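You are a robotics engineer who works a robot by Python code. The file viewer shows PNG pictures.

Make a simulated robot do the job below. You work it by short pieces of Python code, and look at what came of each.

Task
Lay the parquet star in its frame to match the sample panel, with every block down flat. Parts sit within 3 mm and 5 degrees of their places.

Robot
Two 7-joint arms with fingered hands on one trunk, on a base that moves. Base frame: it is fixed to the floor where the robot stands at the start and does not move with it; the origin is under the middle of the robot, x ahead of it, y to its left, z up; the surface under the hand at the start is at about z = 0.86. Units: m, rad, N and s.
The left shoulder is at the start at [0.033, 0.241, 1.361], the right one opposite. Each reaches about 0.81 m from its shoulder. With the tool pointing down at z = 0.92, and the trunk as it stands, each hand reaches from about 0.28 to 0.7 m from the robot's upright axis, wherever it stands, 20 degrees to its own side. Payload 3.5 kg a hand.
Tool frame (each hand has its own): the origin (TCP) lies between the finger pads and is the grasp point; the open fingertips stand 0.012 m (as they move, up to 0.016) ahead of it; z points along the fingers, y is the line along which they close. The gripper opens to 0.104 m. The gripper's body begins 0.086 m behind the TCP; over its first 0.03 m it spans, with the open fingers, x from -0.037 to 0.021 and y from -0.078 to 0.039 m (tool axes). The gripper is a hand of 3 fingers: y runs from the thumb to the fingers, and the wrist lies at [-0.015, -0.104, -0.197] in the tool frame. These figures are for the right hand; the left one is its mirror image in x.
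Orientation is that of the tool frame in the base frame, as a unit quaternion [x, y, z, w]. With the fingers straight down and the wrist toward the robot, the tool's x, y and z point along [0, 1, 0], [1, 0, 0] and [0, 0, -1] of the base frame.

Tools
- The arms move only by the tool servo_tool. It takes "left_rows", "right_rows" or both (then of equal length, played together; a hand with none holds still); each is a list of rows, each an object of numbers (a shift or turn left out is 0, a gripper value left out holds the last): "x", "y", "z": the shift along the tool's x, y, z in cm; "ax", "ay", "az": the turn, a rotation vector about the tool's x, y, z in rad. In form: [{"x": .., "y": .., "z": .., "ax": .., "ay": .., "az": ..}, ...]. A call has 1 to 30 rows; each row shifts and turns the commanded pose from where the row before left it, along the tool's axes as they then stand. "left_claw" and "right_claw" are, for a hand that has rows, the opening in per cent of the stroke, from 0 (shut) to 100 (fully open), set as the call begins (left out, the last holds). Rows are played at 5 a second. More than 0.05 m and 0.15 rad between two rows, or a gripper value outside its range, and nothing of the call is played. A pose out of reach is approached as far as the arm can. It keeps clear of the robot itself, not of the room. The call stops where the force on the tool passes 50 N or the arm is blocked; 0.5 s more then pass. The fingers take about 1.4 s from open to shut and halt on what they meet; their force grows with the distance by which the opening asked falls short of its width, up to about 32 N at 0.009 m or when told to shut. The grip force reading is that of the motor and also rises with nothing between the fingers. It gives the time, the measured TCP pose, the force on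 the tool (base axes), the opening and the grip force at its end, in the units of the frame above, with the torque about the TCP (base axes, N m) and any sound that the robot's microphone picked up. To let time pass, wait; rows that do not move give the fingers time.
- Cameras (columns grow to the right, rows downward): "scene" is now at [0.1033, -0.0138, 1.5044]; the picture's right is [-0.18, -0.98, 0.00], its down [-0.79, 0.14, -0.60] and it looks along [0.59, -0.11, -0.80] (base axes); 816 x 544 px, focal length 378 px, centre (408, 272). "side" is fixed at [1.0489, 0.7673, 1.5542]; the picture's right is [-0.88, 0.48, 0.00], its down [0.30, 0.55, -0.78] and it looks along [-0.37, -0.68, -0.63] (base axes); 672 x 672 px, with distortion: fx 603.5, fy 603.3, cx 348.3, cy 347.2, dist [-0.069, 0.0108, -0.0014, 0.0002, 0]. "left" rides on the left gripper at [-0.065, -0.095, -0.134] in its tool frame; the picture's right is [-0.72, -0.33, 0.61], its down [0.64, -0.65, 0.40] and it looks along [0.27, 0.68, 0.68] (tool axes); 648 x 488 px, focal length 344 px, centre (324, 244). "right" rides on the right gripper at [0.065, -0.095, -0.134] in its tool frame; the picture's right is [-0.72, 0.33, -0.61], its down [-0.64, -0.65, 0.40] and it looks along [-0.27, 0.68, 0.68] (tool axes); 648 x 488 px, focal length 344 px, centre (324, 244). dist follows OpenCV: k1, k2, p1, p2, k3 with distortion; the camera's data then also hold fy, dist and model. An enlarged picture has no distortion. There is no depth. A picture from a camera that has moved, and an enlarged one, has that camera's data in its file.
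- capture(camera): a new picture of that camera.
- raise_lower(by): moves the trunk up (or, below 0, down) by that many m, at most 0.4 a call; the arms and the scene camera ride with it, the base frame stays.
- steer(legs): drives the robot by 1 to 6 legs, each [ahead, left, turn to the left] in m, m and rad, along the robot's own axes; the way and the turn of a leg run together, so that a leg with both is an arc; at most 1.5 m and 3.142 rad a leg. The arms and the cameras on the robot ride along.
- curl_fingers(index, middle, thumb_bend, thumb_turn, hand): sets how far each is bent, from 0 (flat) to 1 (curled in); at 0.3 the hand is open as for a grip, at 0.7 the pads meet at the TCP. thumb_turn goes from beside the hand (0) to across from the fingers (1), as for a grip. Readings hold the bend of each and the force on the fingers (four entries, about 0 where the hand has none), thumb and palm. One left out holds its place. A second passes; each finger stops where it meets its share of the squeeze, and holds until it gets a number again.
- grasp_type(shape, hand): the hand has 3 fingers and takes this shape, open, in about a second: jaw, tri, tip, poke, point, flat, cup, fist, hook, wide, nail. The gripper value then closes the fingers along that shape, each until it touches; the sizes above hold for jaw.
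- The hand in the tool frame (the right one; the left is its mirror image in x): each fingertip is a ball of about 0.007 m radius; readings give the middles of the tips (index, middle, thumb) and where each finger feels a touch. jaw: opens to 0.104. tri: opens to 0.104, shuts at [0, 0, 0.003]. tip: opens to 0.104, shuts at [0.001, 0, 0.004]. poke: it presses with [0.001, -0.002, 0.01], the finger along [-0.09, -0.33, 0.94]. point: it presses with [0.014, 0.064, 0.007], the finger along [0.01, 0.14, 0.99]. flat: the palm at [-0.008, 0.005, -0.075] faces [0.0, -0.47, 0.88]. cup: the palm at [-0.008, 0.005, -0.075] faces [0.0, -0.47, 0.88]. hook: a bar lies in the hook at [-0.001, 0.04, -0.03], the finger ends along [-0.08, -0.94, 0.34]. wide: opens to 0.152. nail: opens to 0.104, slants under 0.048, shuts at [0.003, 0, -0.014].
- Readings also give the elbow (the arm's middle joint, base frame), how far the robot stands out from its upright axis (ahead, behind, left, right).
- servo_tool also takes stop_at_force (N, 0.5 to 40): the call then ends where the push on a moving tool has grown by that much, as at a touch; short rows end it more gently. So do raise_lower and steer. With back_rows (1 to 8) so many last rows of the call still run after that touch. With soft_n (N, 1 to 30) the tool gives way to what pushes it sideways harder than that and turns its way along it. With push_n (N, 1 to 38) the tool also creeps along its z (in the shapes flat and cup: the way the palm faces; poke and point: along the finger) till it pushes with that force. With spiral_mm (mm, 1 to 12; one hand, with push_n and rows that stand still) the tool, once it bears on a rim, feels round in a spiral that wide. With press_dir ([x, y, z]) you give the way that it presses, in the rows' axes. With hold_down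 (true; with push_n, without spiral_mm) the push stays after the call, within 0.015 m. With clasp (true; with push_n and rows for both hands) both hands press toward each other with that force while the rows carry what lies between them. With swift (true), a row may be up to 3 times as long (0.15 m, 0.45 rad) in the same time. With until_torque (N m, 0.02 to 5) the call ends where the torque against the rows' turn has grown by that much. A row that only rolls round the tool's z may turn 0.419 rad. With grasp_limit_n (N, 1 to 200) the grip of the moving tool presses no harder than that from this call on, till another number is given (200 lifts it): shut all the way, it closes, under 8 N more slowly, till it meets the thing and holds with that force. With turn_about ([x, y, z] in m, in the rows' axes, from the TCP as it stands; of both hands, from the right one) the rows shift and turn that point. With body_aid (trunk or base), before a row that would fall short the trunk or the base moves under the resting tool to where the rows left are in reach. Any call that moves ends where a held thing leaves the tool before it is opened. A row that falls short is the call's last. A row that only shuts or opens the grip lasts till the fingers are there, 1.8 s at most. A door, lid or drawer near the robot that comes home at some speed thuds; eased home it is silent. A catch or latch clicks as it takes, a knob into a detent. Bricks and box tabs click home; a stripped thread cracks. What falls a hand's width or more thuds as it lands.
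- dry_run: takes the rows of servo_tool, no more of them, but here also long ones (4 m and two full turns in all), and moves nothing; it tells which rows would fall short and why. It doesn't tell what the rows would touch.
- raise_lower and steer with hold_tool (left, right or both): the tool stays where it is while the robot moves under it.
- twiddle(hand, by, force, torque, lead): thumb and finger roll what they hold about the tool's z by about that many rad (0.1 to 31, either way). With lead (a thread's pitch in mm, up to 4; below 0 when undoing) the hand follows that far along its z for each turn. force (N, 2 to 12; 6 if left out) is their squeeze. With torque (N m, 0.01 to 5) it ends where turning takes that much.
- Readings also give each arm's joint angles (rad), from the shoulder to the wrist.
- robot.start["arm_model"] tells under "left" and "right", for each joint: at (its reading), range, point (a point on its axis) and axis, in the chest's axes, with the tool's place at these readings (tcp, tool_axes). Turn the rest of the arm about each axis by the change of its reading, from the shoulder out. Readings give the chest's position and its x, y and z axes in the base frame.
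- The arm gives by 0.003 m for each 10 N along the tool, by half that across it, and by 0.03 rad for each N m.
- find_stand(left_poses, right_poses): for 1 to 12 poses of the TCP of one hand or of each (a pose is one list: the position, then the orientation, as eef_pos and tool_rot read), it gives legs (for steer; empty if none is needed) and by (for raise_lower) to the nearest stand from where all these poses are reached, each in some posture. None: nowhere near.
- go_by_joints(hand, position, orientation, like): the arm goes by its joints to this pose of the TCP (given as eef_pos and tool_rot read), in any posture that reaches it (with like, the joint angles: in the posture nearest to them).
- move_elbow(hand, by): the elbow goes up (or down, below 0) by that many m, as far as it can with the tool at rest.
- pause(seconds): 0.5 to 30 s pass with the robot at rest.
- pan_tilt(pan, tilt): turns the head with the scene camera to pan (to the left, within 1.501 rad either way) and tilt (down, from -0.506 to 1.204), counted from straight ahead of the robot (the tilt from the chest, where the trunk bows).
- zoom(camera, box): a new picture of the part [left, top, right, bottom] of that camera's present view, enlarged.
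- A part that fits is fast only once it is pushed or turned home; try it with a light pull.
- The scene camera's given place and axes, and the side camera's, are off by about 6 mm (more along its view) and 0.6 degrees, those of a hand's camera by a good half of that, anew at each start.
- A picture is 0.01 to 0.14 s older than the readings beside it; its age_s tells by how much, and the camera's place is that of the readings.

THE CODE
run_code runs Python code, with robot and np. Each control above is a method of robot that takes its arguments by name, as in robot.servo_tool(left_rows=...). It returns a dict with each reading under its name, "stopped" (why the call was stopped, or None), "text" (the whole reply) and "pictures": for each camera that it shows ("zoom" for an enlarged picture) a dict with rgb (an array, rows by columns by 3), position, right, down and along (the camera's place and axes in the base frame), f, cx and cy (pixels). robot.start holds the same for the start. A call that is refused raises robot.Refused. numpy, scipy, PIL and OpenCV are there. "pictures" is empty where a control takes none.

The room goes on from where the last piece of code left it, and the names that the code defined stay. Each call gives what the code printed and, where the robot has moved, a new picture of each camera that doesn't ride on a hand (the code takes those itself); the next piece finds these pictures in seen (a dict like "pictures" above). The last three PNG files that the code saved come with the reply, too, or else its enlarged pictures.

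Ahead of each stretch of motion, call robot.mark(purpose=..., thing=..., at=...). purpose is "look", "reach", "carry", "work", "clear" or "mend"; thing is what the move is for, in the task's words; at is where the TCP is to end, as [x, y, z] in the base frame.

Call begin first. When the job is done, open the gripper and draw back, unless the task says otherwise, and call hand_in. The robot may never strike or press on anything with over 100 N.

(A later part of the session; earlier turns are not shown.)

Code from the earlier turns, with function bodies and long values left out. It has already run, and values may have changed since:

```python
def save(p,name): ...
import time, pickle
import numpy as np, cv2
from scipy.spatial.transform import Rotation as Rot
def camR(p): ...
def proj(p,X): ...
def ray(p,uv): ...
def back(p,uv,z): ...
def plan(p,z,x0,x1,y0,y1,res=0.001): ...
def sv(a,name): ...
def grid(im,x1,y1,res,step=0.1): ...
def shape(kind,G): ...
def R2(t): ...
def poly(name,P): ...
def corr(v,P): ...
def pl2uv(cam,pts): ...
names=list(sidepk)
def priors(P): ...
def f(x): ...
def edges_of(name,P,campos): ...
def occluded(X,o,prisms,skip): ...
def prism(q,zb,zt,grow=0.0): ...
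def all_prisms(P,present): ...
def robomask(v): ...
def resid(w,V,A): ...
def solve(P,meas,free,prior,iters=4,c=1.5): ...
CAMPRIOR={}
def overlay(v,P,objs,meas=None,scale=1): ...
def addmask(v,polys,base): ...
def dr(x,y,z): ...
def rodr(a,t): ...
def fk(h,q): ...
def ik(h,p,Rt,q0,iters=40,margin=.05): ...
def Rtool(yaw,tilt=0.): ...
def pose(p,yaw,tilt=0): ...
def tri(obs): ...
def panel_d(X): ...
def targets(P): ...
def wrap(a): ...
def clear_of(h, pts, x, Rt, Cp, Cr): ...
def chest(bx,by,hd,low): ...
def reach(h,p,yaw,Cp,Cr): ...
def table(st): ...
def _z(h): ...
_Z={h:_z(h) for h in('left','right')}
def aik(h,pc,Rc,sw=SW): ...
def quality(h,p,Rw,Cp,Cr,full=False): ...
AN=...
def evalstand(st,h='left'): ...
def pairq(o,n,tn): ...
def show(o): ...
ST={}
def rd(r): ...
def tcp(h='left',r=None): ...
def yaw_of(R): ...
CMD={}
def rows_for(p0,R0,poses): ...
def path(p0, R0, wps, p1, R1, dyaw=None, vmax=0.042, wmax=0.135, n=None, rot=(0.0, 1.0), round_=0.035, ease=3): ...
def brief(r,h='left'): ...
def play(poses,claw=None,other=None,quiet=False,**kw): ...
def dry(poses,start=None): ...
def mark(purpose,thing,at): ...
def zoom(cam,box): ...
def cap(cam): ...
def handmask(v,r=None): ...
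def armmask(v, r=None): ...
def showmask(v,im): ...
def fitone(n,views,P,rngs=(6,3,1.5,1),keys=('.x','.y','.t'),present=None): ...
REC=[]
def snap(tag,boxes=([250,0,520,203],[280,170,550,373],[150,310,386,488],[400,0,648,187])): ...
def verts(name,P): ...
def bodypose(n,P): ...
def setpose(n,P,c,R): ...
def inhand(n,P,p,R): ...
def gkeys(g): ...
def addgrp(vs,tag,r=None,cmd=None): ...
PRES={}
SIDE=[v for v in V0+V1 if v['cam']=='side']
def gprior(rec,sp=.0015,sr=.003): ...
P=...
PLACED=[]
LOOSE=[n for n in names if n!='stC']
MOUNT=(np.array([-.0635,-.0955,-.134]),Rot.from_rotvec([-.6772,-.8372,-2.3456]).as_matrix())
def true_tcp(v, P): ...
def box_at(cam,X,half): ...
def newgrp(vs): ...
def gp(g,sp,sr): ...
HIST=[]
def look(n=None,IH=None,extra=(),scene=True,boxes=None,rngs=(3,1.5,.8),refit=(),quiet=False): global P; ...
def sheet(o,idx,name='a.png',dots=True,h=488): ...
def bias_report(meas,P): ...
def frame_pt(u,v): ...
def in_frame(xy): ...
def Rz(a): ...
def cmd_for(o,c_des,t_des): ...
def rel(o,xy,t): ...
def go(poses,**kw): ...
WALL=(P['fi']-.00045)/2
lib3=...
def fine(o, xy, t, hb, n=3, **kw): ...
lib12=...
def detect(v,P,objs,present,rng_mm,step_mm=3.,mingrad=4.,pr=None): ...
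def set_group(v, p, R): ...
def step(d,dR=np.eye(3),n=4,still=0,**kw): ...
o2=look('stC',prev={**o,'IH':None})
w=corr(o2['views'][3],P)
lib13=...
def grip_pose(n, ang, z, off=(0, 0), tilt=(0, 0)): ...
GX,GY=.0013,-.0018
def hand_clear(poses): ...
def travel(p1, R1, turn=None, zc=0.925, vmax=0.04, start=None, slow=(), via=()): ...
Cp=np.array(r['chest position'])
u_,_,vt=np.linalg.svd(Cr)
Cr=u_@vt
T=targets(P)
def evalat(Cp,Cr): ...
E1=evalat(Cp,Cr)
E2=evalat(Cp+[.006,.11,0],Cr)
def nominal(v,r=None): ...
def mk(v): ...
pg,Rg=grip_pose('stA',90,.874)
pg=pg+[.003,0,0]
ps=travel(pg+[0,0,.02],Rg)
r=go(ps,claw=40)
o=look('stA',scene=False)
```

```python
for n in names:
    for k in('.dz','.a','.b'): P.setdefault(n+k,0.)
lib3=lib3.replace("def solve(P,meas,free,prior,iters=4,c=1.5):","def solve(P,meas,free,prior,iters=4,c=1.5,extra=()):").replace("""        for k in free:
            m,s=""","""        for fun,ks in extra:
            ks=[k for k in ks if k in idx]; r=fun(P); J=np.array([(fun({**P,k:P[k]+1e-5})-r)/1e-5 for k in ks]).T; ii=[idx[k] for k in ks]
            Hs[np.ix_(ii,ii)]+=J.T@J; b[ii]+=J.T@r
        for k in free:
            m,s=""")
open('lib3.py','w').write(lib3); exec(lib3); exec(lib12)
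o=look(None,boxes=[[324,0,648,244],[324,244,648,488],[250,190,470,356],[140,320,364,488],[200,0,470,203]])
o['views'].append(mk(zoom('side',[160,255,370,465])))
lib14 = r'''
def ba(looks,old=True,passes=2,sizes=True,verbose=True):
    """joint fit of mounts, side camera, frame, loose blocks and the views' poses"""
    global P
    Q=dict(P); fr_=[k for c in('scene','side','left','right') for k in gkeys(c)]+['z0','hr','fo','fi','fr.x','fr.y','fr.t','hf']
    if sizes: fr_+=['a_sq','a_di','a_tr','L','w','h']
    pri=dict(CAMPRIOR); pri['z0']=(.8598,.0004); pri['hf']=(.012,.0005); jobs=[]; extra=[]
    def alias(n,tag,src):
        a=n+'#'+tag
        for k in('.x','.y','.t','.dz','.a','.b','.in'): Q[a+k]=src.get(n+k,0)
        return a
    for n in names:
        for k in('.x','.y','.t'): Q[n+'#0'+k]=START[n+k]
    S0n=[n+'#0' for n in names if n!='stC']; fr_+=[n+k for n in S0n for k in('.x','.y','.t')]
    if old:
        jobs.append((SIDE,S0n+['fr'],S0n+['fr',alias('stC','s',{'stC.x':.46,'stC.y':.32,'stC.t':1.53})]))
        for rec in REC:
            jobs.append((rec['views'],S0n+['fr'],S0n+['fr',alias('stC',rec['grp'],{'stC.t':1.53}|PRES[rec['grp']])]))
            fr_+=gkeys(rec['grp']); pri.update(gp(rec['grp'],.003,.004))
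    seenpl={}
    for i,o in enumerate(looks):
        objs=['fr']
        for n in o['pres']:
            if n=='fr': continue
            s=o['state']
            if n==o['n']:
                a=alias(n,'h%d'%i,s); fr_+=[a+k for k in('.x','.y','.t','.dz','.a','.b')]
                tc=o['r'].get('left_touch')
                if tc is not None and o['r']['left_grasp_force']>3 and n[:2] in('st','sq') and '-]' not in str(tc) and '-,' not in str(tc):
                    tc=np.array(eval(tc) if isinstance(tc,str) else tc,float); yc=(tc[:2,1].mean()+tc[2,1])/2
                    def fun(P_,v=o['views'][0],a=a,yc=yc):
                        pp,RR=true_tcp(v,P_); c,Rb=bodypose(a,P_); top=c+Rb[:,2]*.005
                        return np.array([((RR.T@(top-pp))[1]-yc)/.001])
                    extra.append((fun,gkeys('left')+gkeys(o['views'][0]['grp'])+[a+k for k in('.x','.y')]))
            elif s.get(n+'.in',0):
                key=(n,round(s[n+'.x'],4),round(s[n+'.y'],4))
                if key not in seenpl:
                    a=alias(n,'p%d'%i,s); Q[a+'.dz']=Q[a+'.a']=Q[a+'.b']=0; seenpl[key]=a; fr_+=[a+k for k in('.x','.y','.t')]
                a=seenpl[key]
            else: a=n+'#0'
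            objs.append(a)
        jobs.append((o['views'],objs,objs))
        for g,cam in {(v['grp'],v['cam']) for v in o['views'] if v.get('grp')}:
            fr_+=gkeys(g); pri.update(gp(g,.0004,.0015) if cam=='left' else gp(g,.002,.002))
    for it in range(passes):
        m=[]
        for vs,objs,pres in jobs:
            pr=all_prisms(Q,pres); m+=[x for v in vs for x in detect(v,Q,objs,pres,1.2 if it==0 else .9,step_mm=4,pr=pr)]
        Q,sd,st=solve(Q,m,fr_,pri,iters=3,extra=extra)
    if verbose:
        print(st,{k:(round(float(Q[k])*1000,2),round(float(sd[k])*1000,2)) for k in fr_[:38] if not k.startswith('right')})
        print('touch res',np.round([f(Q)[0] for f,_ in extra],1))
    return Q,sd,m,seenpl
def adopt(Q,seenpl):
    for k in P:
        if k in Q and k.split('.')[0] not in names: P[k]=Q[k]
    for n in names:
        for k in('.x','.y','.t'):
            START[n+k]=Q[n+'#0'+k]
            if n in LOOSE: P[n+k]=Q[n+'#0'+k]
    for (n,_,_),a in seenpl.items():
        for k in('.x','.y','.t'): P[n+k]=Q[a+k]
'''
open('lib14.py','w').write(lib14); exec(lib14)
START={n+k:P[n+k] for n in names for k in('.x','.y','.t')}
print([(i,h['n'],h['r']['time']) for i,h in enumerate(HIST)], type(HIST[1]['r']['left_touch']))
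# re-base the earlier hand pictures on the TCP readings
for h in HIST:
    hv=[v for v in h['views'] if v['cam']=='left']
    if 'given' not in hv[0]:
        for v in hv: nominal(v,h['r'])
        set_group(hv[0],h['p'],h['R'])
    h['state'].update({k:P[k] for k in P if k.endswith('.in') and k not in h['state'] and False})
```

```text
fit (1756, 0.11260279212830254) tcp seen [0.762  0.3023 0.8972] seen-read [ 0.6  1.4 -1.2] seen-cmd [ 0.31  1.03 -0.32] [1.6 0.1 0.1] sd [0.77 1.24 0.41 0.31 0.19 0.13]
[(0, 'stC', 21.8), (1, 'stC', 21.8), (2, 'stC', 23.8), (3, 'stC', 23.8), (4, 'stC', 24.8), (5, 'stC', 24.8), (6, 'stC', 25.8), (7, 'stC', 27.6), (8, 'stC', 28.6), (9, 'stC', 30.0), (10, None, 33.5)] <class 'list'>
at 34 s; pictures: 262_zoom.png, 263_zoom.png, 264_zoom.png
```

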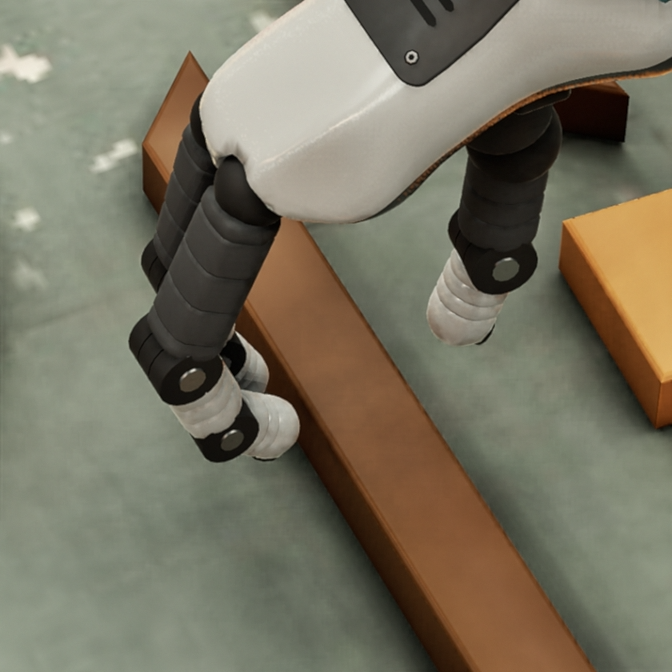

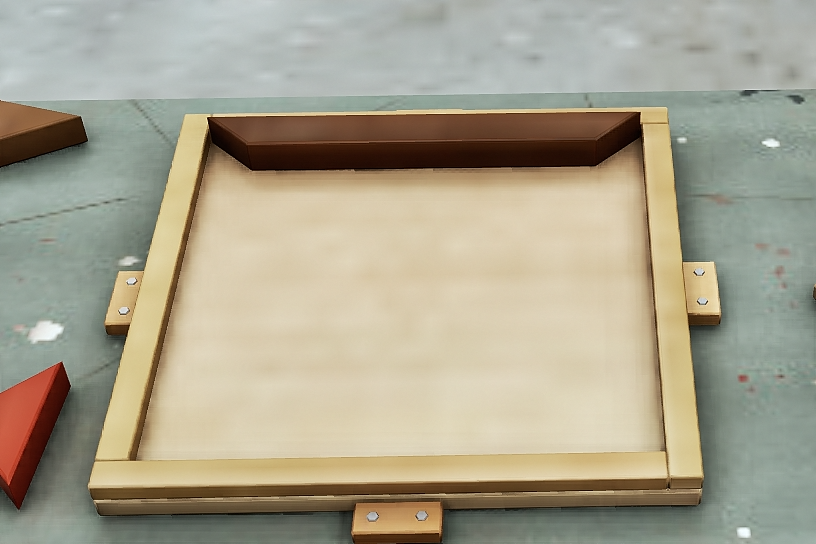

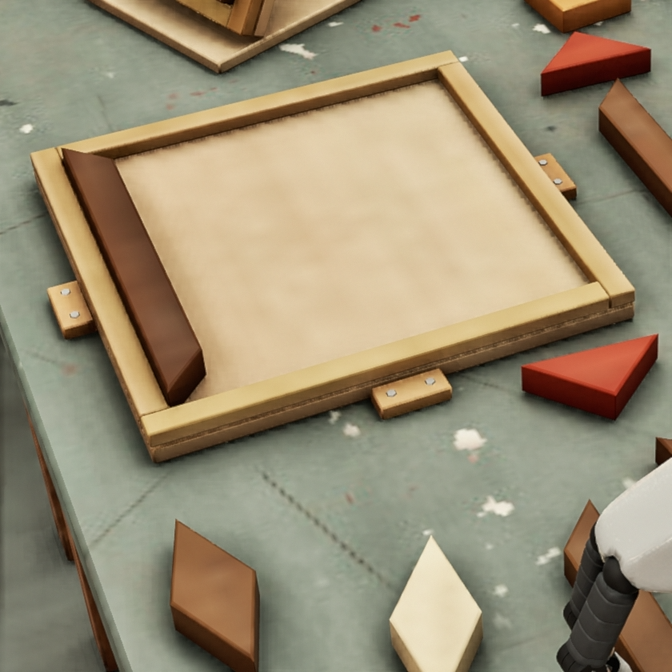

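```python
t=time.time()
USE=[HIST[i] for i in(1,3,5,7,8,9,10)]
Q,sd,m,spl=ba(USE); print(time.time()-t)
for h in USE:
    pp,RR=true_tcp(h['views'][0],Q); p,R=tcp('left',h['r']); print(np.round((pp-p)*1000,1),np.round(Rot.from_matrix(RR@R.T).as_rotvec()*1000,1))
for k in Q:
    if k.startswith('stC#') and k.endswith('.x') and k[4] in 'hp':
        a=k[:-2]; print(a,np.round(R2(Q['fr.t']).T@np.array([Q[a+'.x']-Q['fr.x'],Q[a+'.y']-Q['fr.y']])*1000,2),np.round(np.degrees([Q[a+'.t']-Q['fr.t']-np.pi/2,Q[a+'.a'],Q[a+'.b']]),2),round(Q[a+'.dz']*1000,2))
acc={}
for v,n,A in m:
    r_=resid(corr(v,Q),verts(n,Q),A)*A[:,7]/A[:,8]; acc.setdefault((v['cam'],n[:2]+n[4:5]),[]).append(np.abs(r_))
print({k:round(float(np.median(np.concatenate(x))),2) for k,x in sorted(acc.items())})
```

```text
(21919, 0.11466140624236505) {'scene.r0': (5.42, 1.02), 'scene.r1': (-1.49, 1.09), 'scene.r2': (-8.0, 1.02), 'scene.p0': (6.85, 1.51), 'scene.p1': (-0.97, 0.96), 'scene.p2': (5.16, 1.32), 'side.r0': (3.76, 0.15), 'side.r1': (0.46, 0.75), 'side.r2': (1.19, 0.61), 'side.p0': (-1.04, 1.1), 'side.p1': (6.37, 0.82), 'side.p2': (1.74, 1.46), 'left.r0': (1.11, 0.97), 'left.r1': (-4.2, 1.06), 'left.r2': (-4.55, 0.88), 'left.p0': (-0.35, 1.0), 'left.p1': (1.24, 0.88), 'left.p2': (8.04, 0.58), 'z0': (859.93, 0.39), 'hr': (20.1, 0.05), 'fo': (275.06, 0.29), 'fi': (244.14, 0.26), 'fr.x': (773.19, 0.47), 'fr.y': (-90.68, 1.29), 'fr.t': (-53.86, 0.94), 'hf': (11.93, 0.12), 'a_sq': (55.55, 0.07), 'a_di': (55.32, 0.07), 'a_tr': (55.1, 0.09), 'L': (241.9, 0.28), 'w': (25.36, 0.04), 'h': (17.94, 0.04)}
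touch res [ 0.3 -0.1  0.2 -0.3 -0.9]
27.436716079711914
[0.8 0.  0.2] [ 0.5 -0.9  1.3]
[ 0.  -0.4  0.5] [ 0.  -0.6 -1.3]
[ 0.2 -0.5  0. ] [-1.6 -0.8 -0.4]
[-0.5  0.1 -0.6] [-0.8  1.   0.2]
[-0.1  0.1  0.2] [ 0.4 -0.2 -0.3]
[-0.1  0.1  0.2] [ 0.6 -0.1 -0.5]
[-0.3  0.6 -0.7] [0.9 1.6 0.8]
stC#h0 [-39.05  12.06] [-1.24  1.08  0.64] 62.66
stC#h1 [110.13   2.5 ] [-0.86  0.35  0.94] 26.33
stC#h2 [105.45  -1.25] [0.11 0.05 0.44] 21.74
stC#h3 [ 1.063e+02 -6.000e-02] [0.1  0.09 0.45] 16.95
stC#h4 [108.99  -0.46] [ 0.18 -0.09  0.44] 16.91
stC#h5 [108.18  -0.14] [-0.14  0.09  0.89] 0.01
stC#p6 [ 1.0828e+02 -9.0000e-02] [-0.22  0.    0.  ] 0
{('left', 'dk0'): 0.11, ('left', 'fr'): 0.15, ('left', 'lt0'): 0.28, ('left', 'sq0'): 0.14, ('left', 'st0'): 0.09, ('left', 'sth'): 0.08, ('left', 'tr0'): 0.12, ('right', 'dk0'): 0.08, ('right', 'fr'): 0.17, ('right', 'lt0'): 0.12, ('right', 'sq0'): 0.1, ('right', 'st0'): 0.08, ('right', 'tr0'): 0.04, ('scene', 'dk0'): 0.07, ('scene', 'fr'): 0.13, ('scene', 'lt0'): 0.19, ('scene', 'sq0'): 0.08, ('scene', 'st0'): 0.09, ('scene', 'sth'): 0.13, ('scene', 'stp'): 0.14, ('scene', 'tr0'): 0.05, ('side', 'dk0'): 0.13, ('side', 'fr'): 0.13, ('side', 'lt0'): 0.15, ('side', 'sq0'): 0.15, ('side', 'st0'): 0.08, ('side', 'sth'): 0.2, ('side', 'stp'): 0.05, ('side', 'tr0'): 0.13}
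at 34 s; pictures: none, as the robot has not moved
```

```python
adopt(Q,spl); WALL=.12183
lib15 = r'''
def descend(n,o,pg,Rg,force=8,rows=None):
    # from the hover pose down to the grip pose, as seen by the hand camera; then close
    pp,RR=true_tcp(o['views'][0],P); pr,_=tcp(); pp=(pp+pr)/2 if np.abs(pp-pr).max()<.0015 else pp
    p0,R0=CMD['left']; d=pg-pp; w=Rot.from_matrix(Rg@RR.T).as_rotvec(); ps=[]
    for sz,sx in((.12,.4),(.35,.8),(.6,1),(.8,1),(.92,1),(.98,1),(1,1)):
        ps.append((p0+d*[sx,sx,sz],Rot.from_rotvec(w*sx).as_matrix()@R0))
    print('correction mm',np.round(d*1000,1),np.round(w*1000,1))
    if np.abs(d[:2]).max()>.006: print('too far off'); return None
    r=play(ps,quiet=True); e=tcp()[0]-pg; print('at grip pose, off by',np.round(e*1000,1),r['stopped'],r['left_finger forces'])
    if r['stopped'] or max(r['left_finger forces'])>1.5: brief(r); return None
    p0,R0=CMD['left']; dz=-e[2] if abs(e[2])>.0005 else 0
    r=play([(p0+[0,0,dz*.5],R0),(p0+[0,0,dz],R0)] if dz else [(p0,R0)],claw=0,grasp_limit_n=force)
    return r
'''
open('lib15.py','w').write(lib15); exec(lib15)
pg,Rg=grip_pose('stA',90,.874)
r=descend('stA',o,pg,Rg)
LOOSE.remove('stA')
o=look('stA',scene=False); sheet(o,[0,3],'a.png'); sv(o['views'][4],'b.png')
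```

```text
correction mm [  0.7   0.4 -20.6] [-2.2 -0.2  0.2]
at grip pose, off by [-0.3 -0.3  0.5] None [0.1, 0.0, 0.0, 0.0, 0.0, 0.1]
t 36.7 stop None p [0.7615 0.3015 0.8778] yaw -2.92 err [-0.85 -0.15  1.37] [ 5.  -2.7  2.3] F [0.2, -0.4, 0.7] gap 0.0225 grip 7.9 ff [5.0, 1.7, 0.0, 0.0, 6.7, 0.1] 
   tips [[-0.0065, 0.0167, 0.004], [0.0105, 0.0175, 0.003], [0.0001, -0.0191, 0.0027]] q [-0.436, 0.614, 1.396, 1.229, 0.874, -1.117, -0.421] elbow [0.401, 0.2172, 1.0577]
    ["left joints allow a turn about the tool's z of: [0.698, -2.269]", 'left_touch: [[-0.0063, 0.0119, 0.0049], [0.0115, 0.0122, 0.0033], [-0.0008, -0.0127, 0.0031]]']
fit (790, 0.12680529278564323) tcp seen [0.7618 0.3017 0.8777] seen-read [ 0.3  0.2 -0.1] seen-cmd [-0.56  0.09  1.23] [ 4.9 -2.1  0.9] sd [1.11 1.37 0.57 0.35 0.26 0.15]
  held [0.7613 0.3028 0.8688] yaw -92.99 tilt 0.08 1.59 in hand [ 1.   -0.58  8.89] sd [0.08 0.18 0.15 0.87 1.47 5.47] {'left': (212, 0.12), 'side': (144, 0.15), 'scene': (1, 0.0)}
at 37 s; pictures: scene, side, a.png, b.png
```

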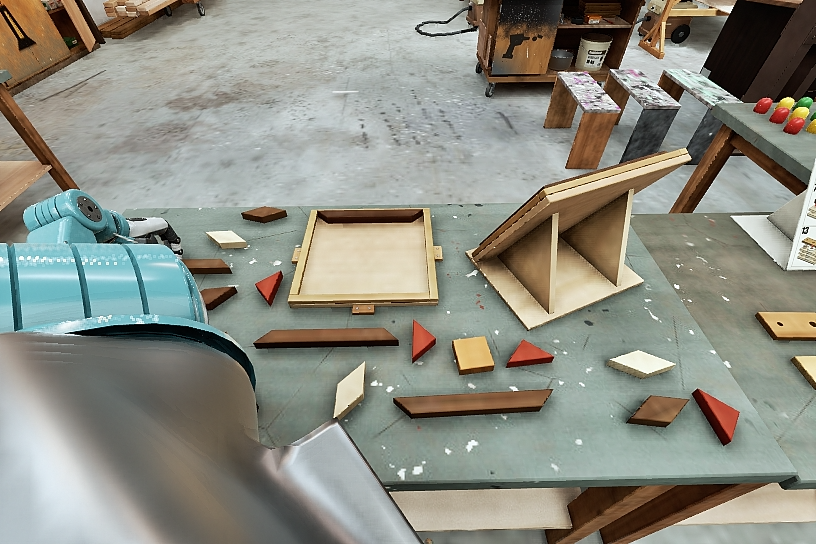

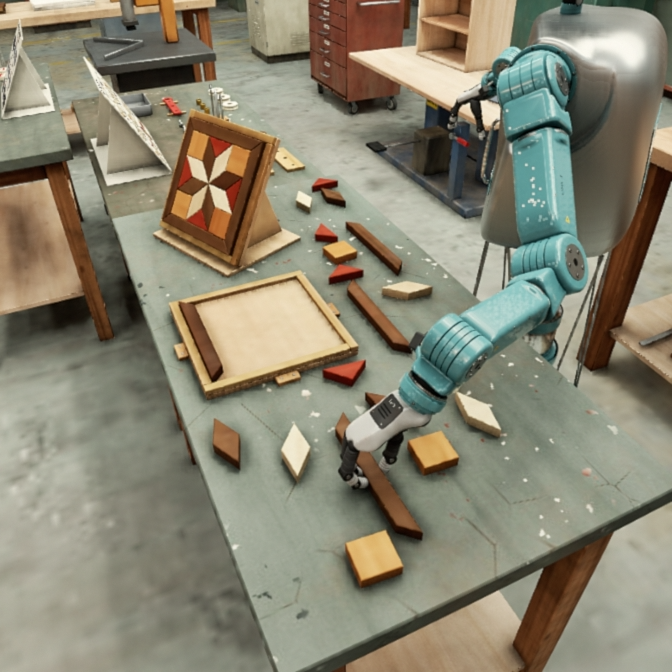

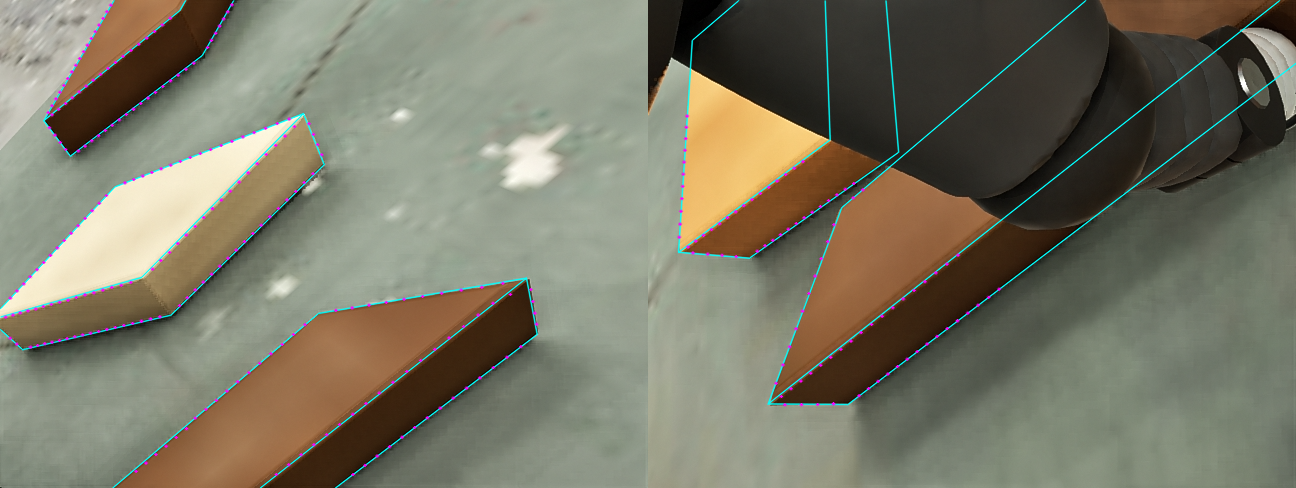

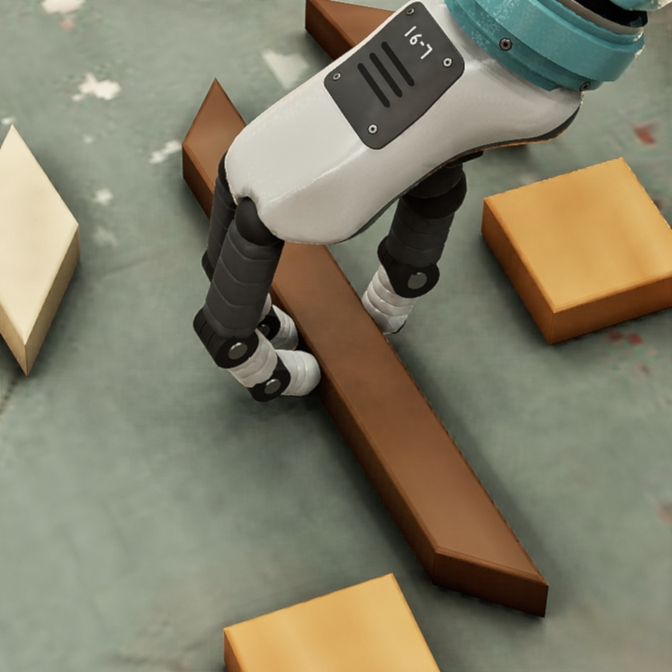

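```python
lib13=lib13.replace("slow=(),via=()):","slow=(),via=(),r0=.022,r1=.008):").replace("a=min(.3,.022/L.sum()); b=1-min(.3,.008/L.sum())","a=min(.3,r0/L.sum()); b=1-min(.3,r1/L.sum())")
open('lib13.py','w').write(lib13); exec(lib13)
lib16 = r'''
def body_des(u,v,hb,t,low=None,tilt=0.):
    # block's middle at frame place (u,v), bottom's middle hb over the floor; the side that points along low (frame axes) dips by tilt
    R=Rz(P['fr.t']+t)
    if tilt:
        d=np.r_[R2(P['fr.t'])@np.array(low,float),0]; d/=np.linalg.norm(d); R=Rot.from_rotvec(np.cross([0,0,1],d)*tilt).as_matrix()@R
    return np.r_[frame_pt(u,v),P['z0']+P['hf']+hb+P['h']/2],R
def cmd_body(o,c,R,cmd=None):
    dR=R@o['Rb'].T; pd=c+dR@(o['p']-o['c']); return o['cmd'][0]+(pd-o['p']), dR@o['cmd'][1]
def where(o,t=0.):
    n=o['n']; V=verts(n,P); k=len(V)//2
    print('  in frame u,v mm',np.round(in_frame(o['c'])*1000,2),'yaw %.2f'%np.degrees(wrap(P[n+'.t']-P['fr.t']-t)),'bottom corners',[tuple(np.round(np.r_[in_frame(x),x[2]-P['z0']-P['hf']]*1000,1).tolist()) for x in V[k:]])
def through(o,keys,rate=.0016,wrate=.012,still=1):
    # slow path of the held block through the poses keys, from where it was last seen
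    out=[]; c0,R0=o['c'],o['Rb']
    for c,R in keys:
        w=Rot.from_matrix(R@R0.T).as_rotvec(); n=int(max(1,np.ceil(np.linalg.norm(c-c0)/rate),np.ceil(np.linalg.norm(w)/wrate)))
        for i in range(1,n+1): out.append(cmd_body(o,c0+(c-c0)*i/n,Rot.from_rotvec(w*i/n).as_matrix()@R0))
        c0,R0=c,R
    return out+[out[-1]]*still
def flat_on_bench(o):
    n=o['n']; P[n+'.a']=P[n+'.b']=P[n+'.dz']=0.; o['c'],o['Rb']=bodypose(n,P); o['IH']=inhand(n,P,o['p'],o['R'])
'''
open('lib16.py','w').write(lib16); exec(lib16)
flat_on_bench(o)
vW=WALL-P['w']/2
c,R=body_des(-.012,vW-.006,.016,np.pi,(1,0),np.radians(2.3))
p1,R1=cmd_body(o,c,R)
mark('carry','border strip',cmd_body(o,*body_des(0,vW,.003,np.pi))[0])
ps=travel(p1,R1,zc=.94,r0=.025,r1=.03); print(len(ps),hand_clear(ps))
r=go(ps)
o=look('stA',IH=o['IH'],rngs=(4,2.5,1.5,.8)); where(o,np.pi)
sheet(o,[0,3],'a.png'); sheet(o,[4,5],'b.png')
```

```text
18 0.23741627061258513
t 40.7 stop None p [0.7686 0.013  0.9057] yaw -92.87 err [1.97 0.65 1.31] [ 3.2 -0.4  4.8] F [0.7, 0.1, -1.3] gap 0.0225 grip 8.1 ff [4.7, 1.9, 0.0, 0.0, 6.5, 0.0] 
   tips [[-0.0065, 0.0167, 0.004], [0.0105, 0.0175, 0.003], [0.0001, -0.0191, 0.0027]] q [-0.014, 0.99, 0.588, 1.054, 1.485, -1.55, -1.377] elbow [0.5193, 0.1591, 1.1064]
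    ["left joints allow a turn about the tool's z of: [0.524, -4.189]", 'left_touch: [[-0.006, 0.013, 0.0047], [0.0112, 0.0129, 0.0036], [-0.0002, -0.0131, 0.0029]]']
fit (2202, 0.10748333823037501) tcp seen [0.7659 0.015  0.9061] seen-read [-2.7  2.   0.4] seen-cmd [-0.7   2.61  1.67] [ 2.4 -1.4  3.9] sd [0.59 1.03 0.45 0.27 0.16 0.1 ]
  held [0.7668 0.0155 0.8971] yaw 177.17 tilt 1.41 1.95 in hand [ 1.2  -0.52  8.9 ] sd [0.15 0.08 0.09 1.01 4.35 1.15] {'left': (215, 0.13), 'side': (218, 0.06), 'scene': (124, 0.13)}
  in frame u,v mm [-12.11 105.64] yaw 0.26 bottom corners [(-133.4, 117.9, 20.9), (-107.9, 92.7, 19.4), (83.2, 93.6, 12.6), (108.4, 119.1, 12.3)]
at 41 s; pictures: scene, side, a.png, b.png
```

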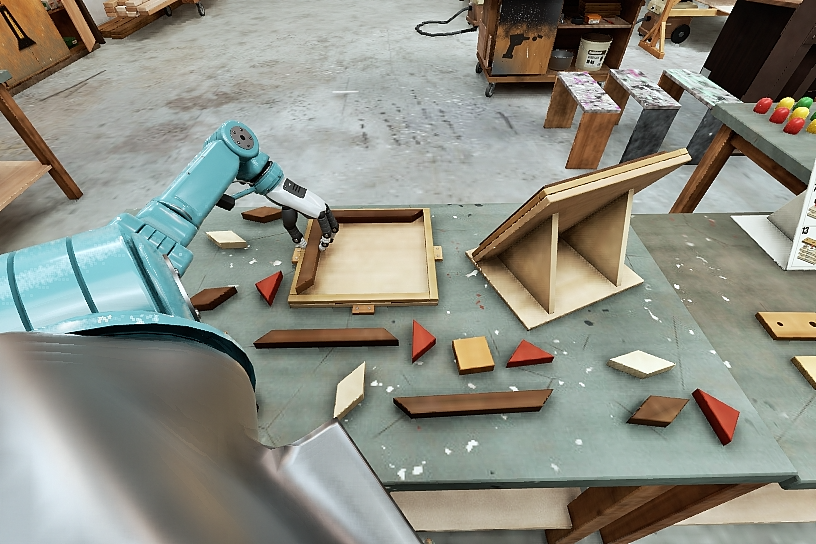

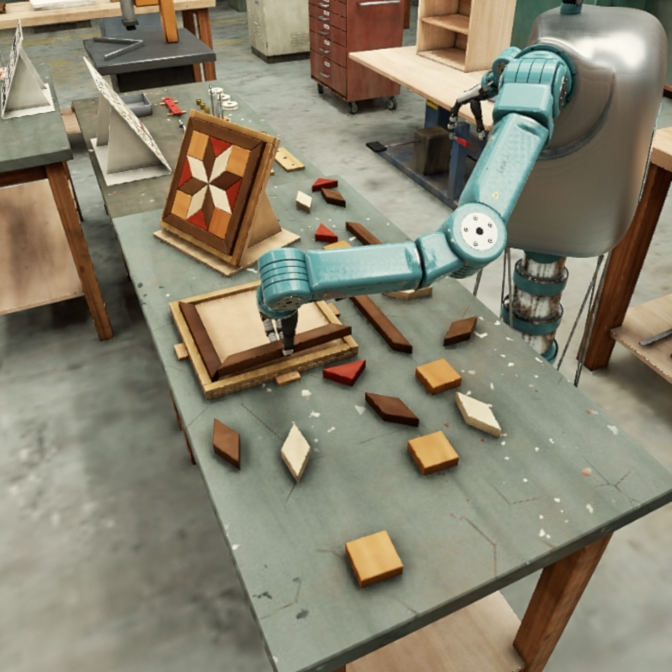

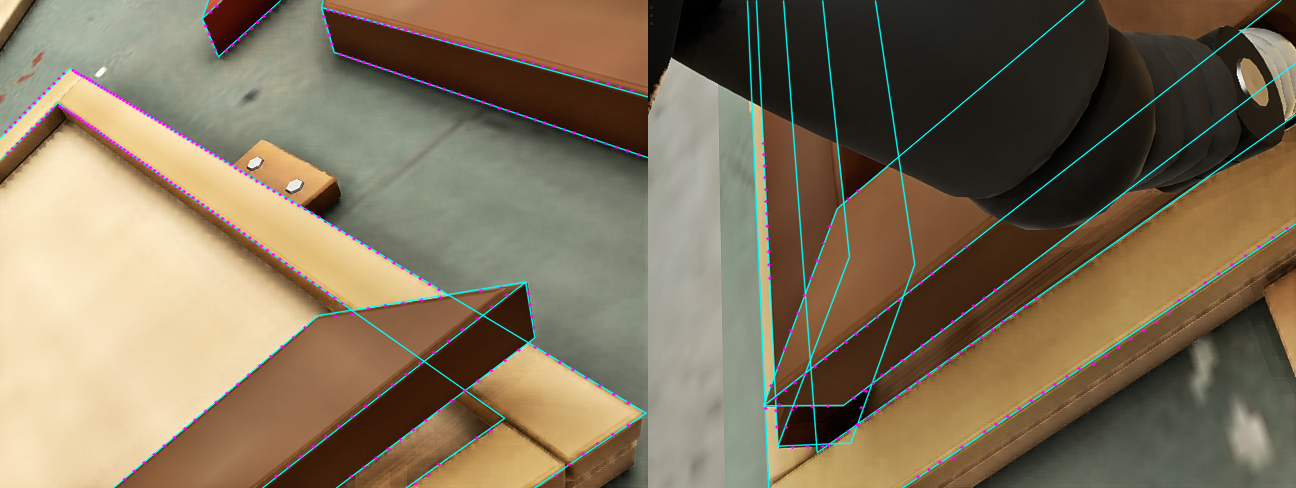

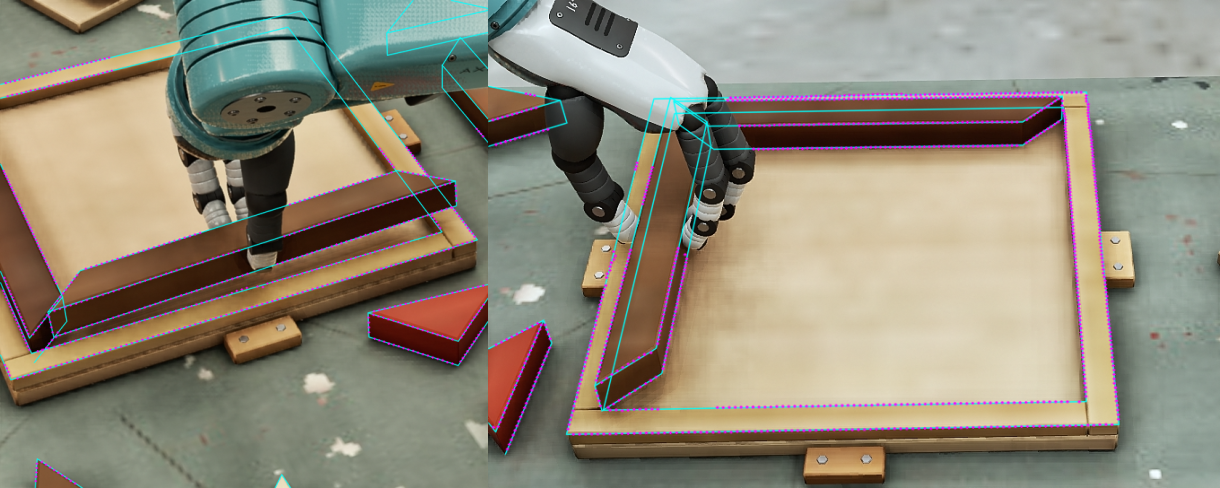

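```python
keys=[body_des(-.007,vW-.002,.008,np.pi,(1,0),np.radians(2.0)),body_des(.0002,vW+.0002,.0075,np.pi,(1,0),np.radians(1.7)),body_des(.0004,vW+.0004,.0028,np.pi)]
ps=through(o,keys,rate=.002); print(len(ps))
r=go(ps,stop_at_force=6)
o=look('stA',prev=o); where(o,np.pi)
sheet(o,[0,3],'a.png'); sheet(o,[4,5],'b.png')
```

```text
13
t 43.7 stop None p [0.7807 0.0171 0.8942] yaw -93.32 err [1.67 1.29 3.33] [ 0.7 -1.6  1.9] F [-1.2, -0.2, 3.7] gap 0.0231 grip 7.8 ff [5.6, 2.2, 0.0, 0.1, 11.8, 0.1] 
   tips [[-0.0065, 0.0167, 0.004], [0.0105, 0.0175, 0.003], [-0.0004, -0.0175, 0.0019]] q [0.051, 0.991, 0.552, 0.942, 1.485, -1.522, -1.485] elbow [0.5256, 0.1488, 1.1079]
    ["left joints allow a turn about the tool's z of: [0.349, -4.014]", 'left_touch: [[-0.0064, 0.0131, 0.0043], [0.0111, 0.0126, 0.0023], [-0.0007, -0.0161, 0.0059]]']
fit (2077, 0.13017794734818283) tcp seen [0.7784 0.0183 0.8938] seen-read [-2.3  1.2 -0.4] seen-cmd [-0.65  2.5   2.88] [ 0.8 -0.7  1.2] sd [0.55 1.21 0.5  0.32 0.16 0.09]
  held [0.7792 0.0183 0.8851] yaw 176.97 tilt 0.70 1.61 in hand [ 0.92 -0.25  8.68] sd [0.16 0.1  0.1  1.15 4.56 1.26] {'left': (167, 0.16), 'side': (159, 0.12), 'scene': (120, 0.14)}
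  in frame u,v mm [  0.18 109.17] yaw 0.06 bottom corners [(-121.0, 121.8, 7.8), (-95.6, 96.5, 6.9), (95.5, 96.7, 1.3), (120.8, 122.1, 0.9)]
at 44 s; pictures: scene, side, a.png, b.png
```

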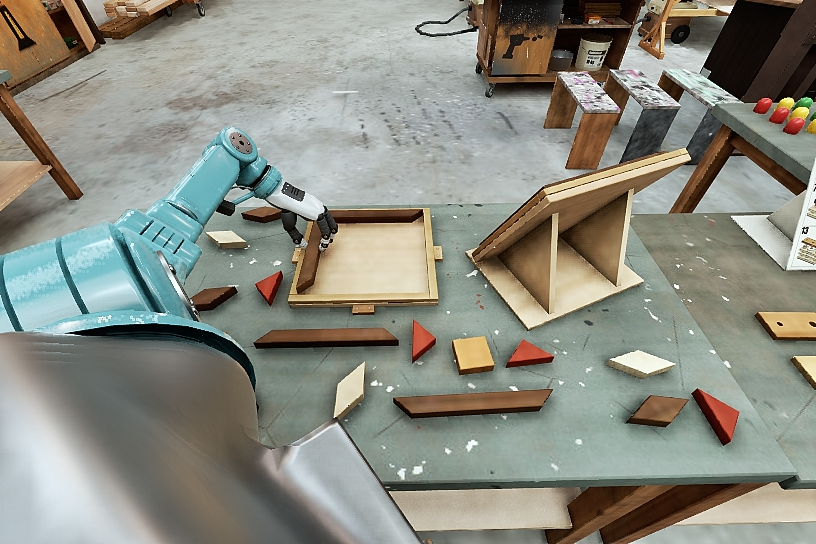

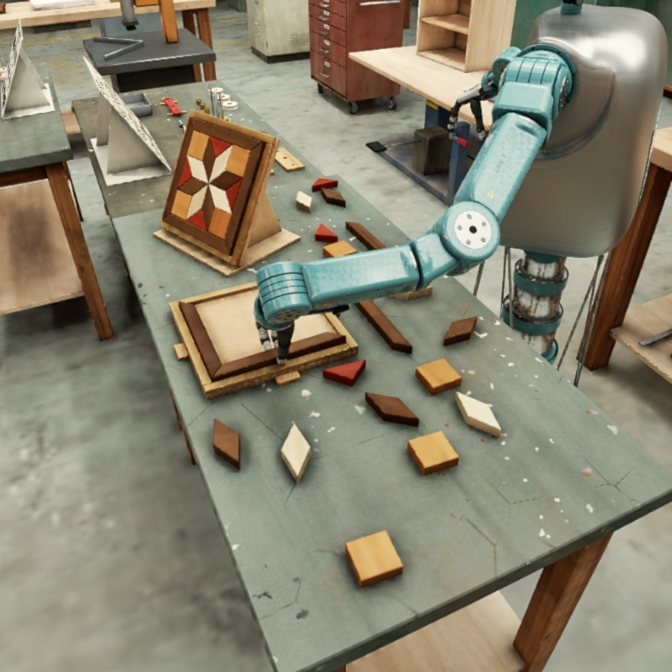

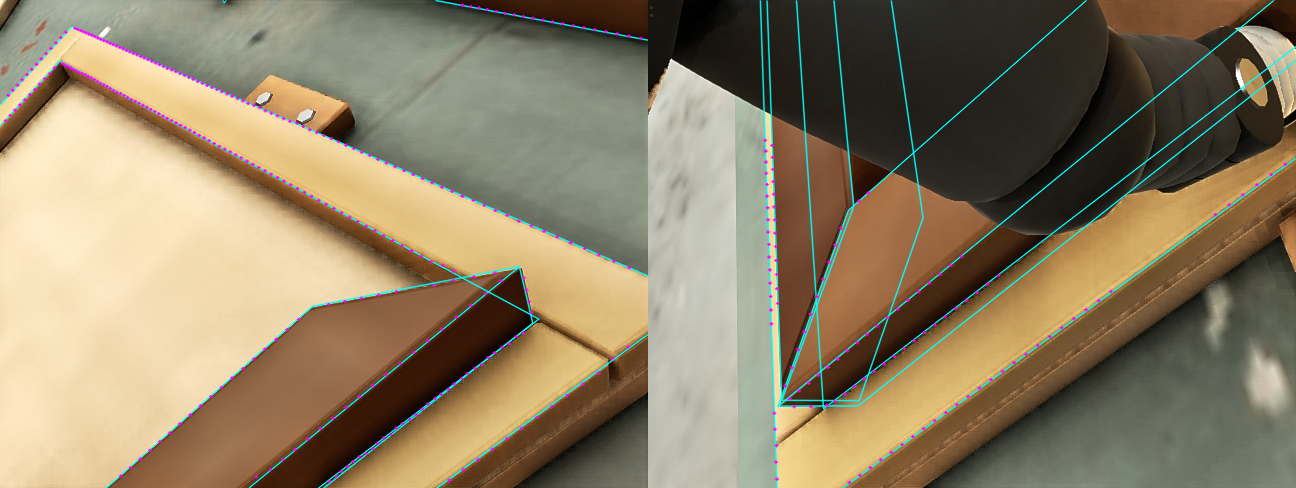

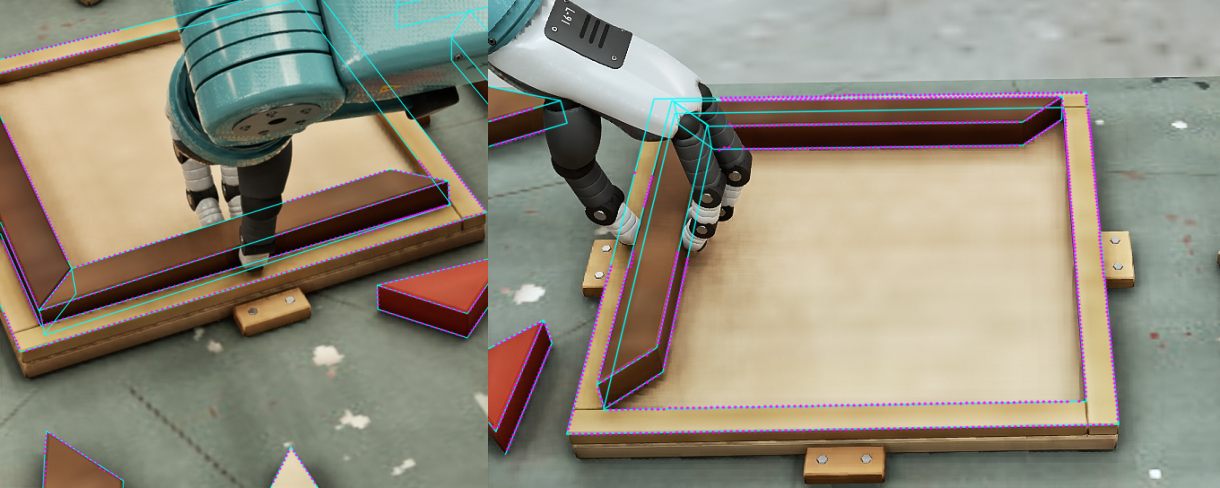

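```python
d=R2(P['fr.t'])@np.array([0,-.0006])
r=step(np.r_[d,.001],Rz(np.radians(.33)),n=3,still=1)
o=look('stA',prev=o); where(o,np.pi)
sheet(o,[0,3],'a.png'); sheet(o,[4,5],'b.png')
```

```text
t 44.7 stop None p [0.7808 0.0146 0.894 ] yaw -92.75 err [ 1.8  -0.61  2.13] [2.8 0.4 6.1] F [0.4, -0.1, -0.6] gap 0.0233 grip 8.5 ff [4.9, 2.2, 0.0, 0.1, 7.9, 0.0] 
   tips [[-0.0065, 0.0167, 0.004], [0.0105, 0.0175, 0.003], [0.0008, -0.0177, 0.0017]] q [0.04, 0.986, 0.559, 0.962, 1.482, -1.515, -1.466] elbow [0.5213, 0.1489, 1.1049]
    ["left joints allow a turn about the tool's z of: [0.349, -4.014]", 'left_touch: [[-0.0056, 0.0132, 0.0043], [0.0116, 0.0128, 0.003], [0.0002, -0.014, 0.0039]]']
fit (2088, 0.15423104300827792) tcp seen [0.7783 0.0173 0.8938] seen-read [-2.5  2.7 -0.2] seen-cmd [-0.71  2.04  1.92] [ 4.4 -0.2  5.5] sd [0.55 1.25 0.51 0.33 0.16 0.09]
  held [0.7794 0.0176 0.8852] yaw 177.04 tilt 1.89 0.50 in hand [ 1.19 -0.52  8.6 ] sd [0.18 0.1  0.11 1.15 4.91 1.3 ] {'left': (176, 0.33), 'side': (146, 0.24), 'scene': (122, 0.25)}
  in frame u,v mm [  0.4  108.41] yaw 0.13 bottom corners [(-120.7, 121.1, 6.0), (-95.3, 95.8, 4.9), (95.9, 96.3, 2.9), (121.2, 121.7, 3.5)]
at 45 s; pictures: scene, side, a.png, b.png
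```

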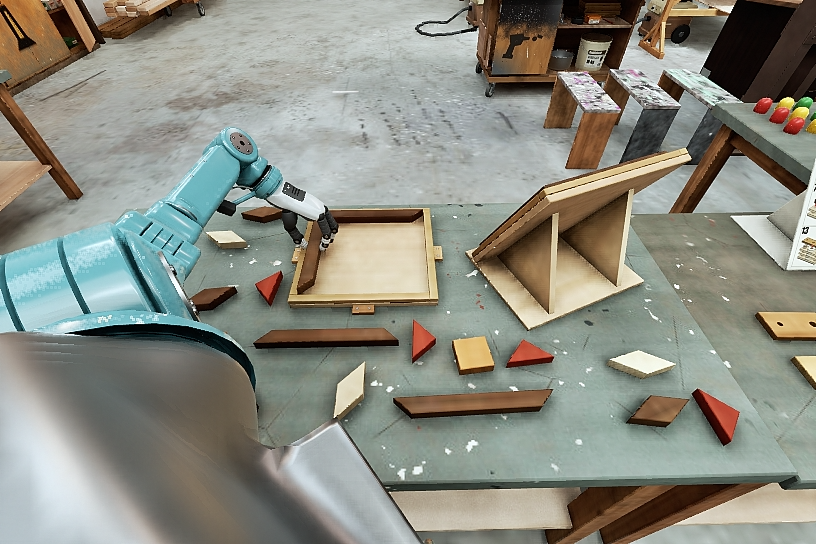

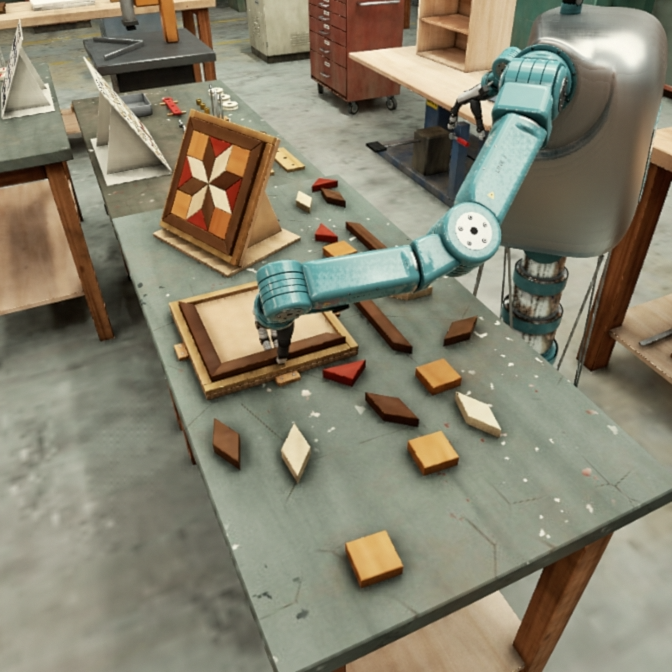

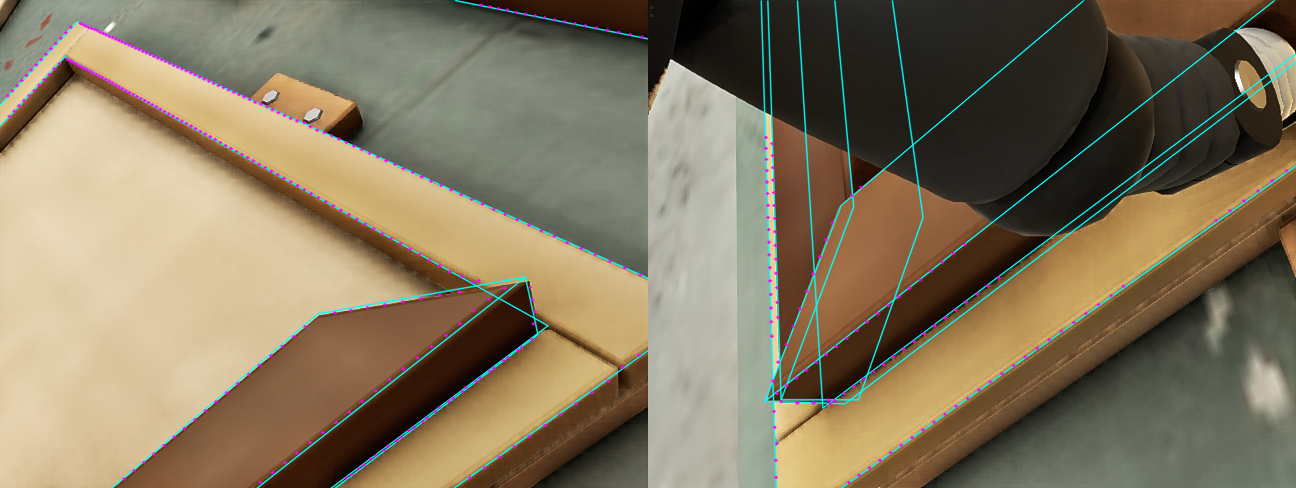

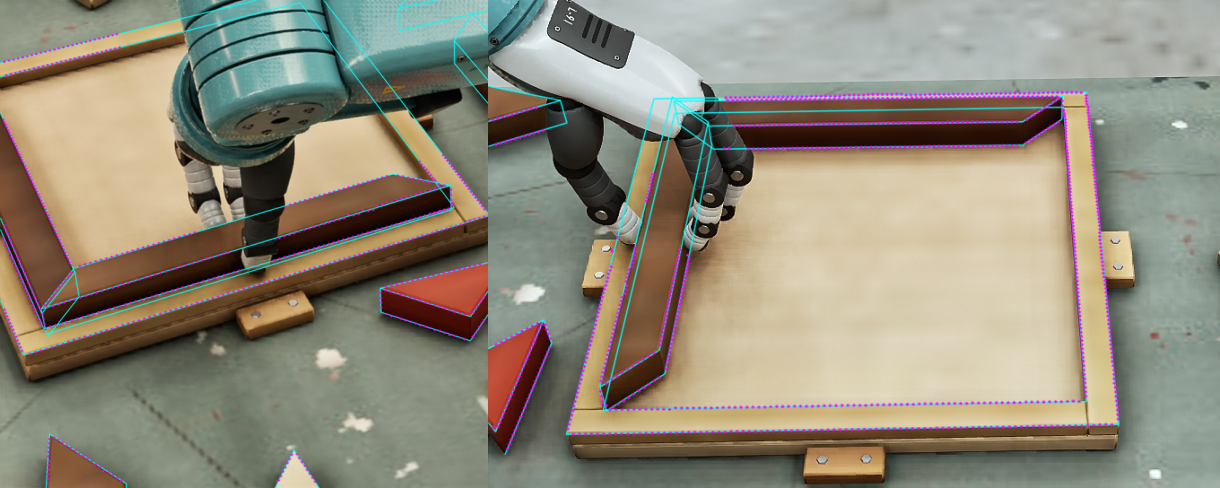

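```python
lib17 = r'''
def release(n,claw,thing):
    mark('clear',thing,CMD['left'][0]); r=step([0,0,.0004],n=1,claw=claw,quiet=True)
    print('released: gap',r['left_finger_gap'],'ff',r['left_finger forces'],[l for l in r['text'].split('\n') if 'sound' in l or 'heard' in l])
    P[n+'.in']=1; P[n+'.dz']=P[n+'.a']=P[n+'.b']=0.
    if n not in PLACED: PLACED.append(n)
def survey(which=None,free6=False,save='c.png',hand=(),rngs=(1.5,1,.7)):
    # measure the laid blocks with the side and head cameras (and hand pictures, if given)
    global P
    which=which or PLACED
    vs=[mk(zoom('side',b)) for b in([170,270,290,390],[245,260,365,380])]
    cv_=[mk(zoom('scene',box_at('scene',[.775,-.09,.885],85)))]; g=newgrp(cv_); pri=gp(g,.002,.003)
    pres=['fr']+PLACED+LOOSE; allv=vs+cv_+list(hand); fr_=gkeys(g)
    for rng in(3,1.5):
        m=detect(cv_[0],P,pres,pres,rng); P,sd,st=solve(P,m,fr_,pri,iters=3,c=rng*1.5)
    if hand: gh=hand[0]['grp']; fr_=fr_+gkeys(gh); pri.update(gp(gh,.002,.002))
    fr_=fr_+[n+k for n in which for k in(('.x','.y','.t','.dz','.a','.b') if free6 else('.x','.y','.t'))]
    for n in which: pri.update({n+'.x':(P[n+'.x'],.002),n+'.y':(P[n+'.y'],.002),n+'.t':(P[n+'.t'],.04)})
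    for rng in rngs:
        pr=all_prisms(P,pres); m=[x for v in allv for x in detect(v,P,pres,pres,rng,step_mm=2,pr=pr)]
        P,sd,st=solve(P,m,fr_,pri,iters=3)
    print('survey',st)
    for n in which:
        s=''
        if n in GOAL:
            x,y,t=targets(P)[GOAL[n]]; per={'st':2*np.pi,'tr':2*np.pi,'sq':np.pi/2}.get(n[:2],np.pi)
            s='%s off %s yaw %.2f'%(GOAL[n],np.round(R2(P['fr.t']).T@(np.array([P[n+'.x']-x,P[n+'.y']-y]))*1000,2),np.degrees((P[n+'.t']-t+per/2)%per-per/2))
        if free6: V=verts(n,P); s+=' top corners %s'%np.round((V[:len(V)//2,2]-P['z0']-P['hf']-P['h'])*1000,1)
        print('  ',n,s,'sd',np.round([sd[n+k]*1000 for k in('.x','.y')],2))
    o=dict(views=allv,m=m,pres=pres)
    if save: sheet(o,[0,1,2],save,h=560)
    if free6:
        for n in which: P[n+'.dz']=P[n+'.a']=P[n+'.b']=0.
    return o
'''
open('lib17.py','w').write(lib17); exec(lib17)
GOAL={'stC':'stF','stA':'stL'}
HA=o
release('stA',33,'border strip')
o2=look('stA',prev={**o,'IH':None}); where(o2,np.pi); P['stA.dz']=P['stA.a']=P['stA.b']=0.
sheet(o2,[0,3],'a.png')
pg,Rg=grip_pose('stD',-90,.874); print(pg,np.degrees(yaw_of(Rg)))
ps=travel(pg+[0,0,.02],Rg); print(len(ps),hand_clear(ps),dry(ps+[(pg,Rg)]))
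```

```text
released: gap 0.0338 ff [0.0, 0.1, 0.1, 0.0, 1.7, 0.0] []
fit (2088, 0.12774538555464487) tcp seen [0.7773 0.0173 0.8937] seen-read [-2.1  2.   0.6] seen-cmd [-1.7   2.08  1.42] [ 2.8 -2.4  5. ] sd [0.54 1.22 0.49 0.32 0.15 0.09]
  held [0.7794 0.0175 0.8809] yaw 177.12 tilt 0.36 0.04 in hand [ 2.2  -0.53 12.81] sd [0.17 0.09 0.1  1.11 4.62 1.24] {'left': (147, 0.14), 'side': (138, 0.1), 'scene': (138, 0.14)}
  in frame u,v mm [  0.42 108.32] yaw 0.21 bottom corners [(-120.6, 120.6, 0.2), (-95.1, 95.3, 0.0), (96.1, 96.0, -0.1), (121.3, 121.5, -0.0)]
[ 0.43269314 -0.25144973  0.8775    ] -1.0228444549477238
18 0.12719099756580907 every row is in reach
left fingertips at the last pose, as now bent (base frame): [[0.456, -0.258, 0.874], [0.457, -0.241, 0.874], [0.409, -0.25, 0.876]]
at 46 s; pictures: scene, side, a.png
```

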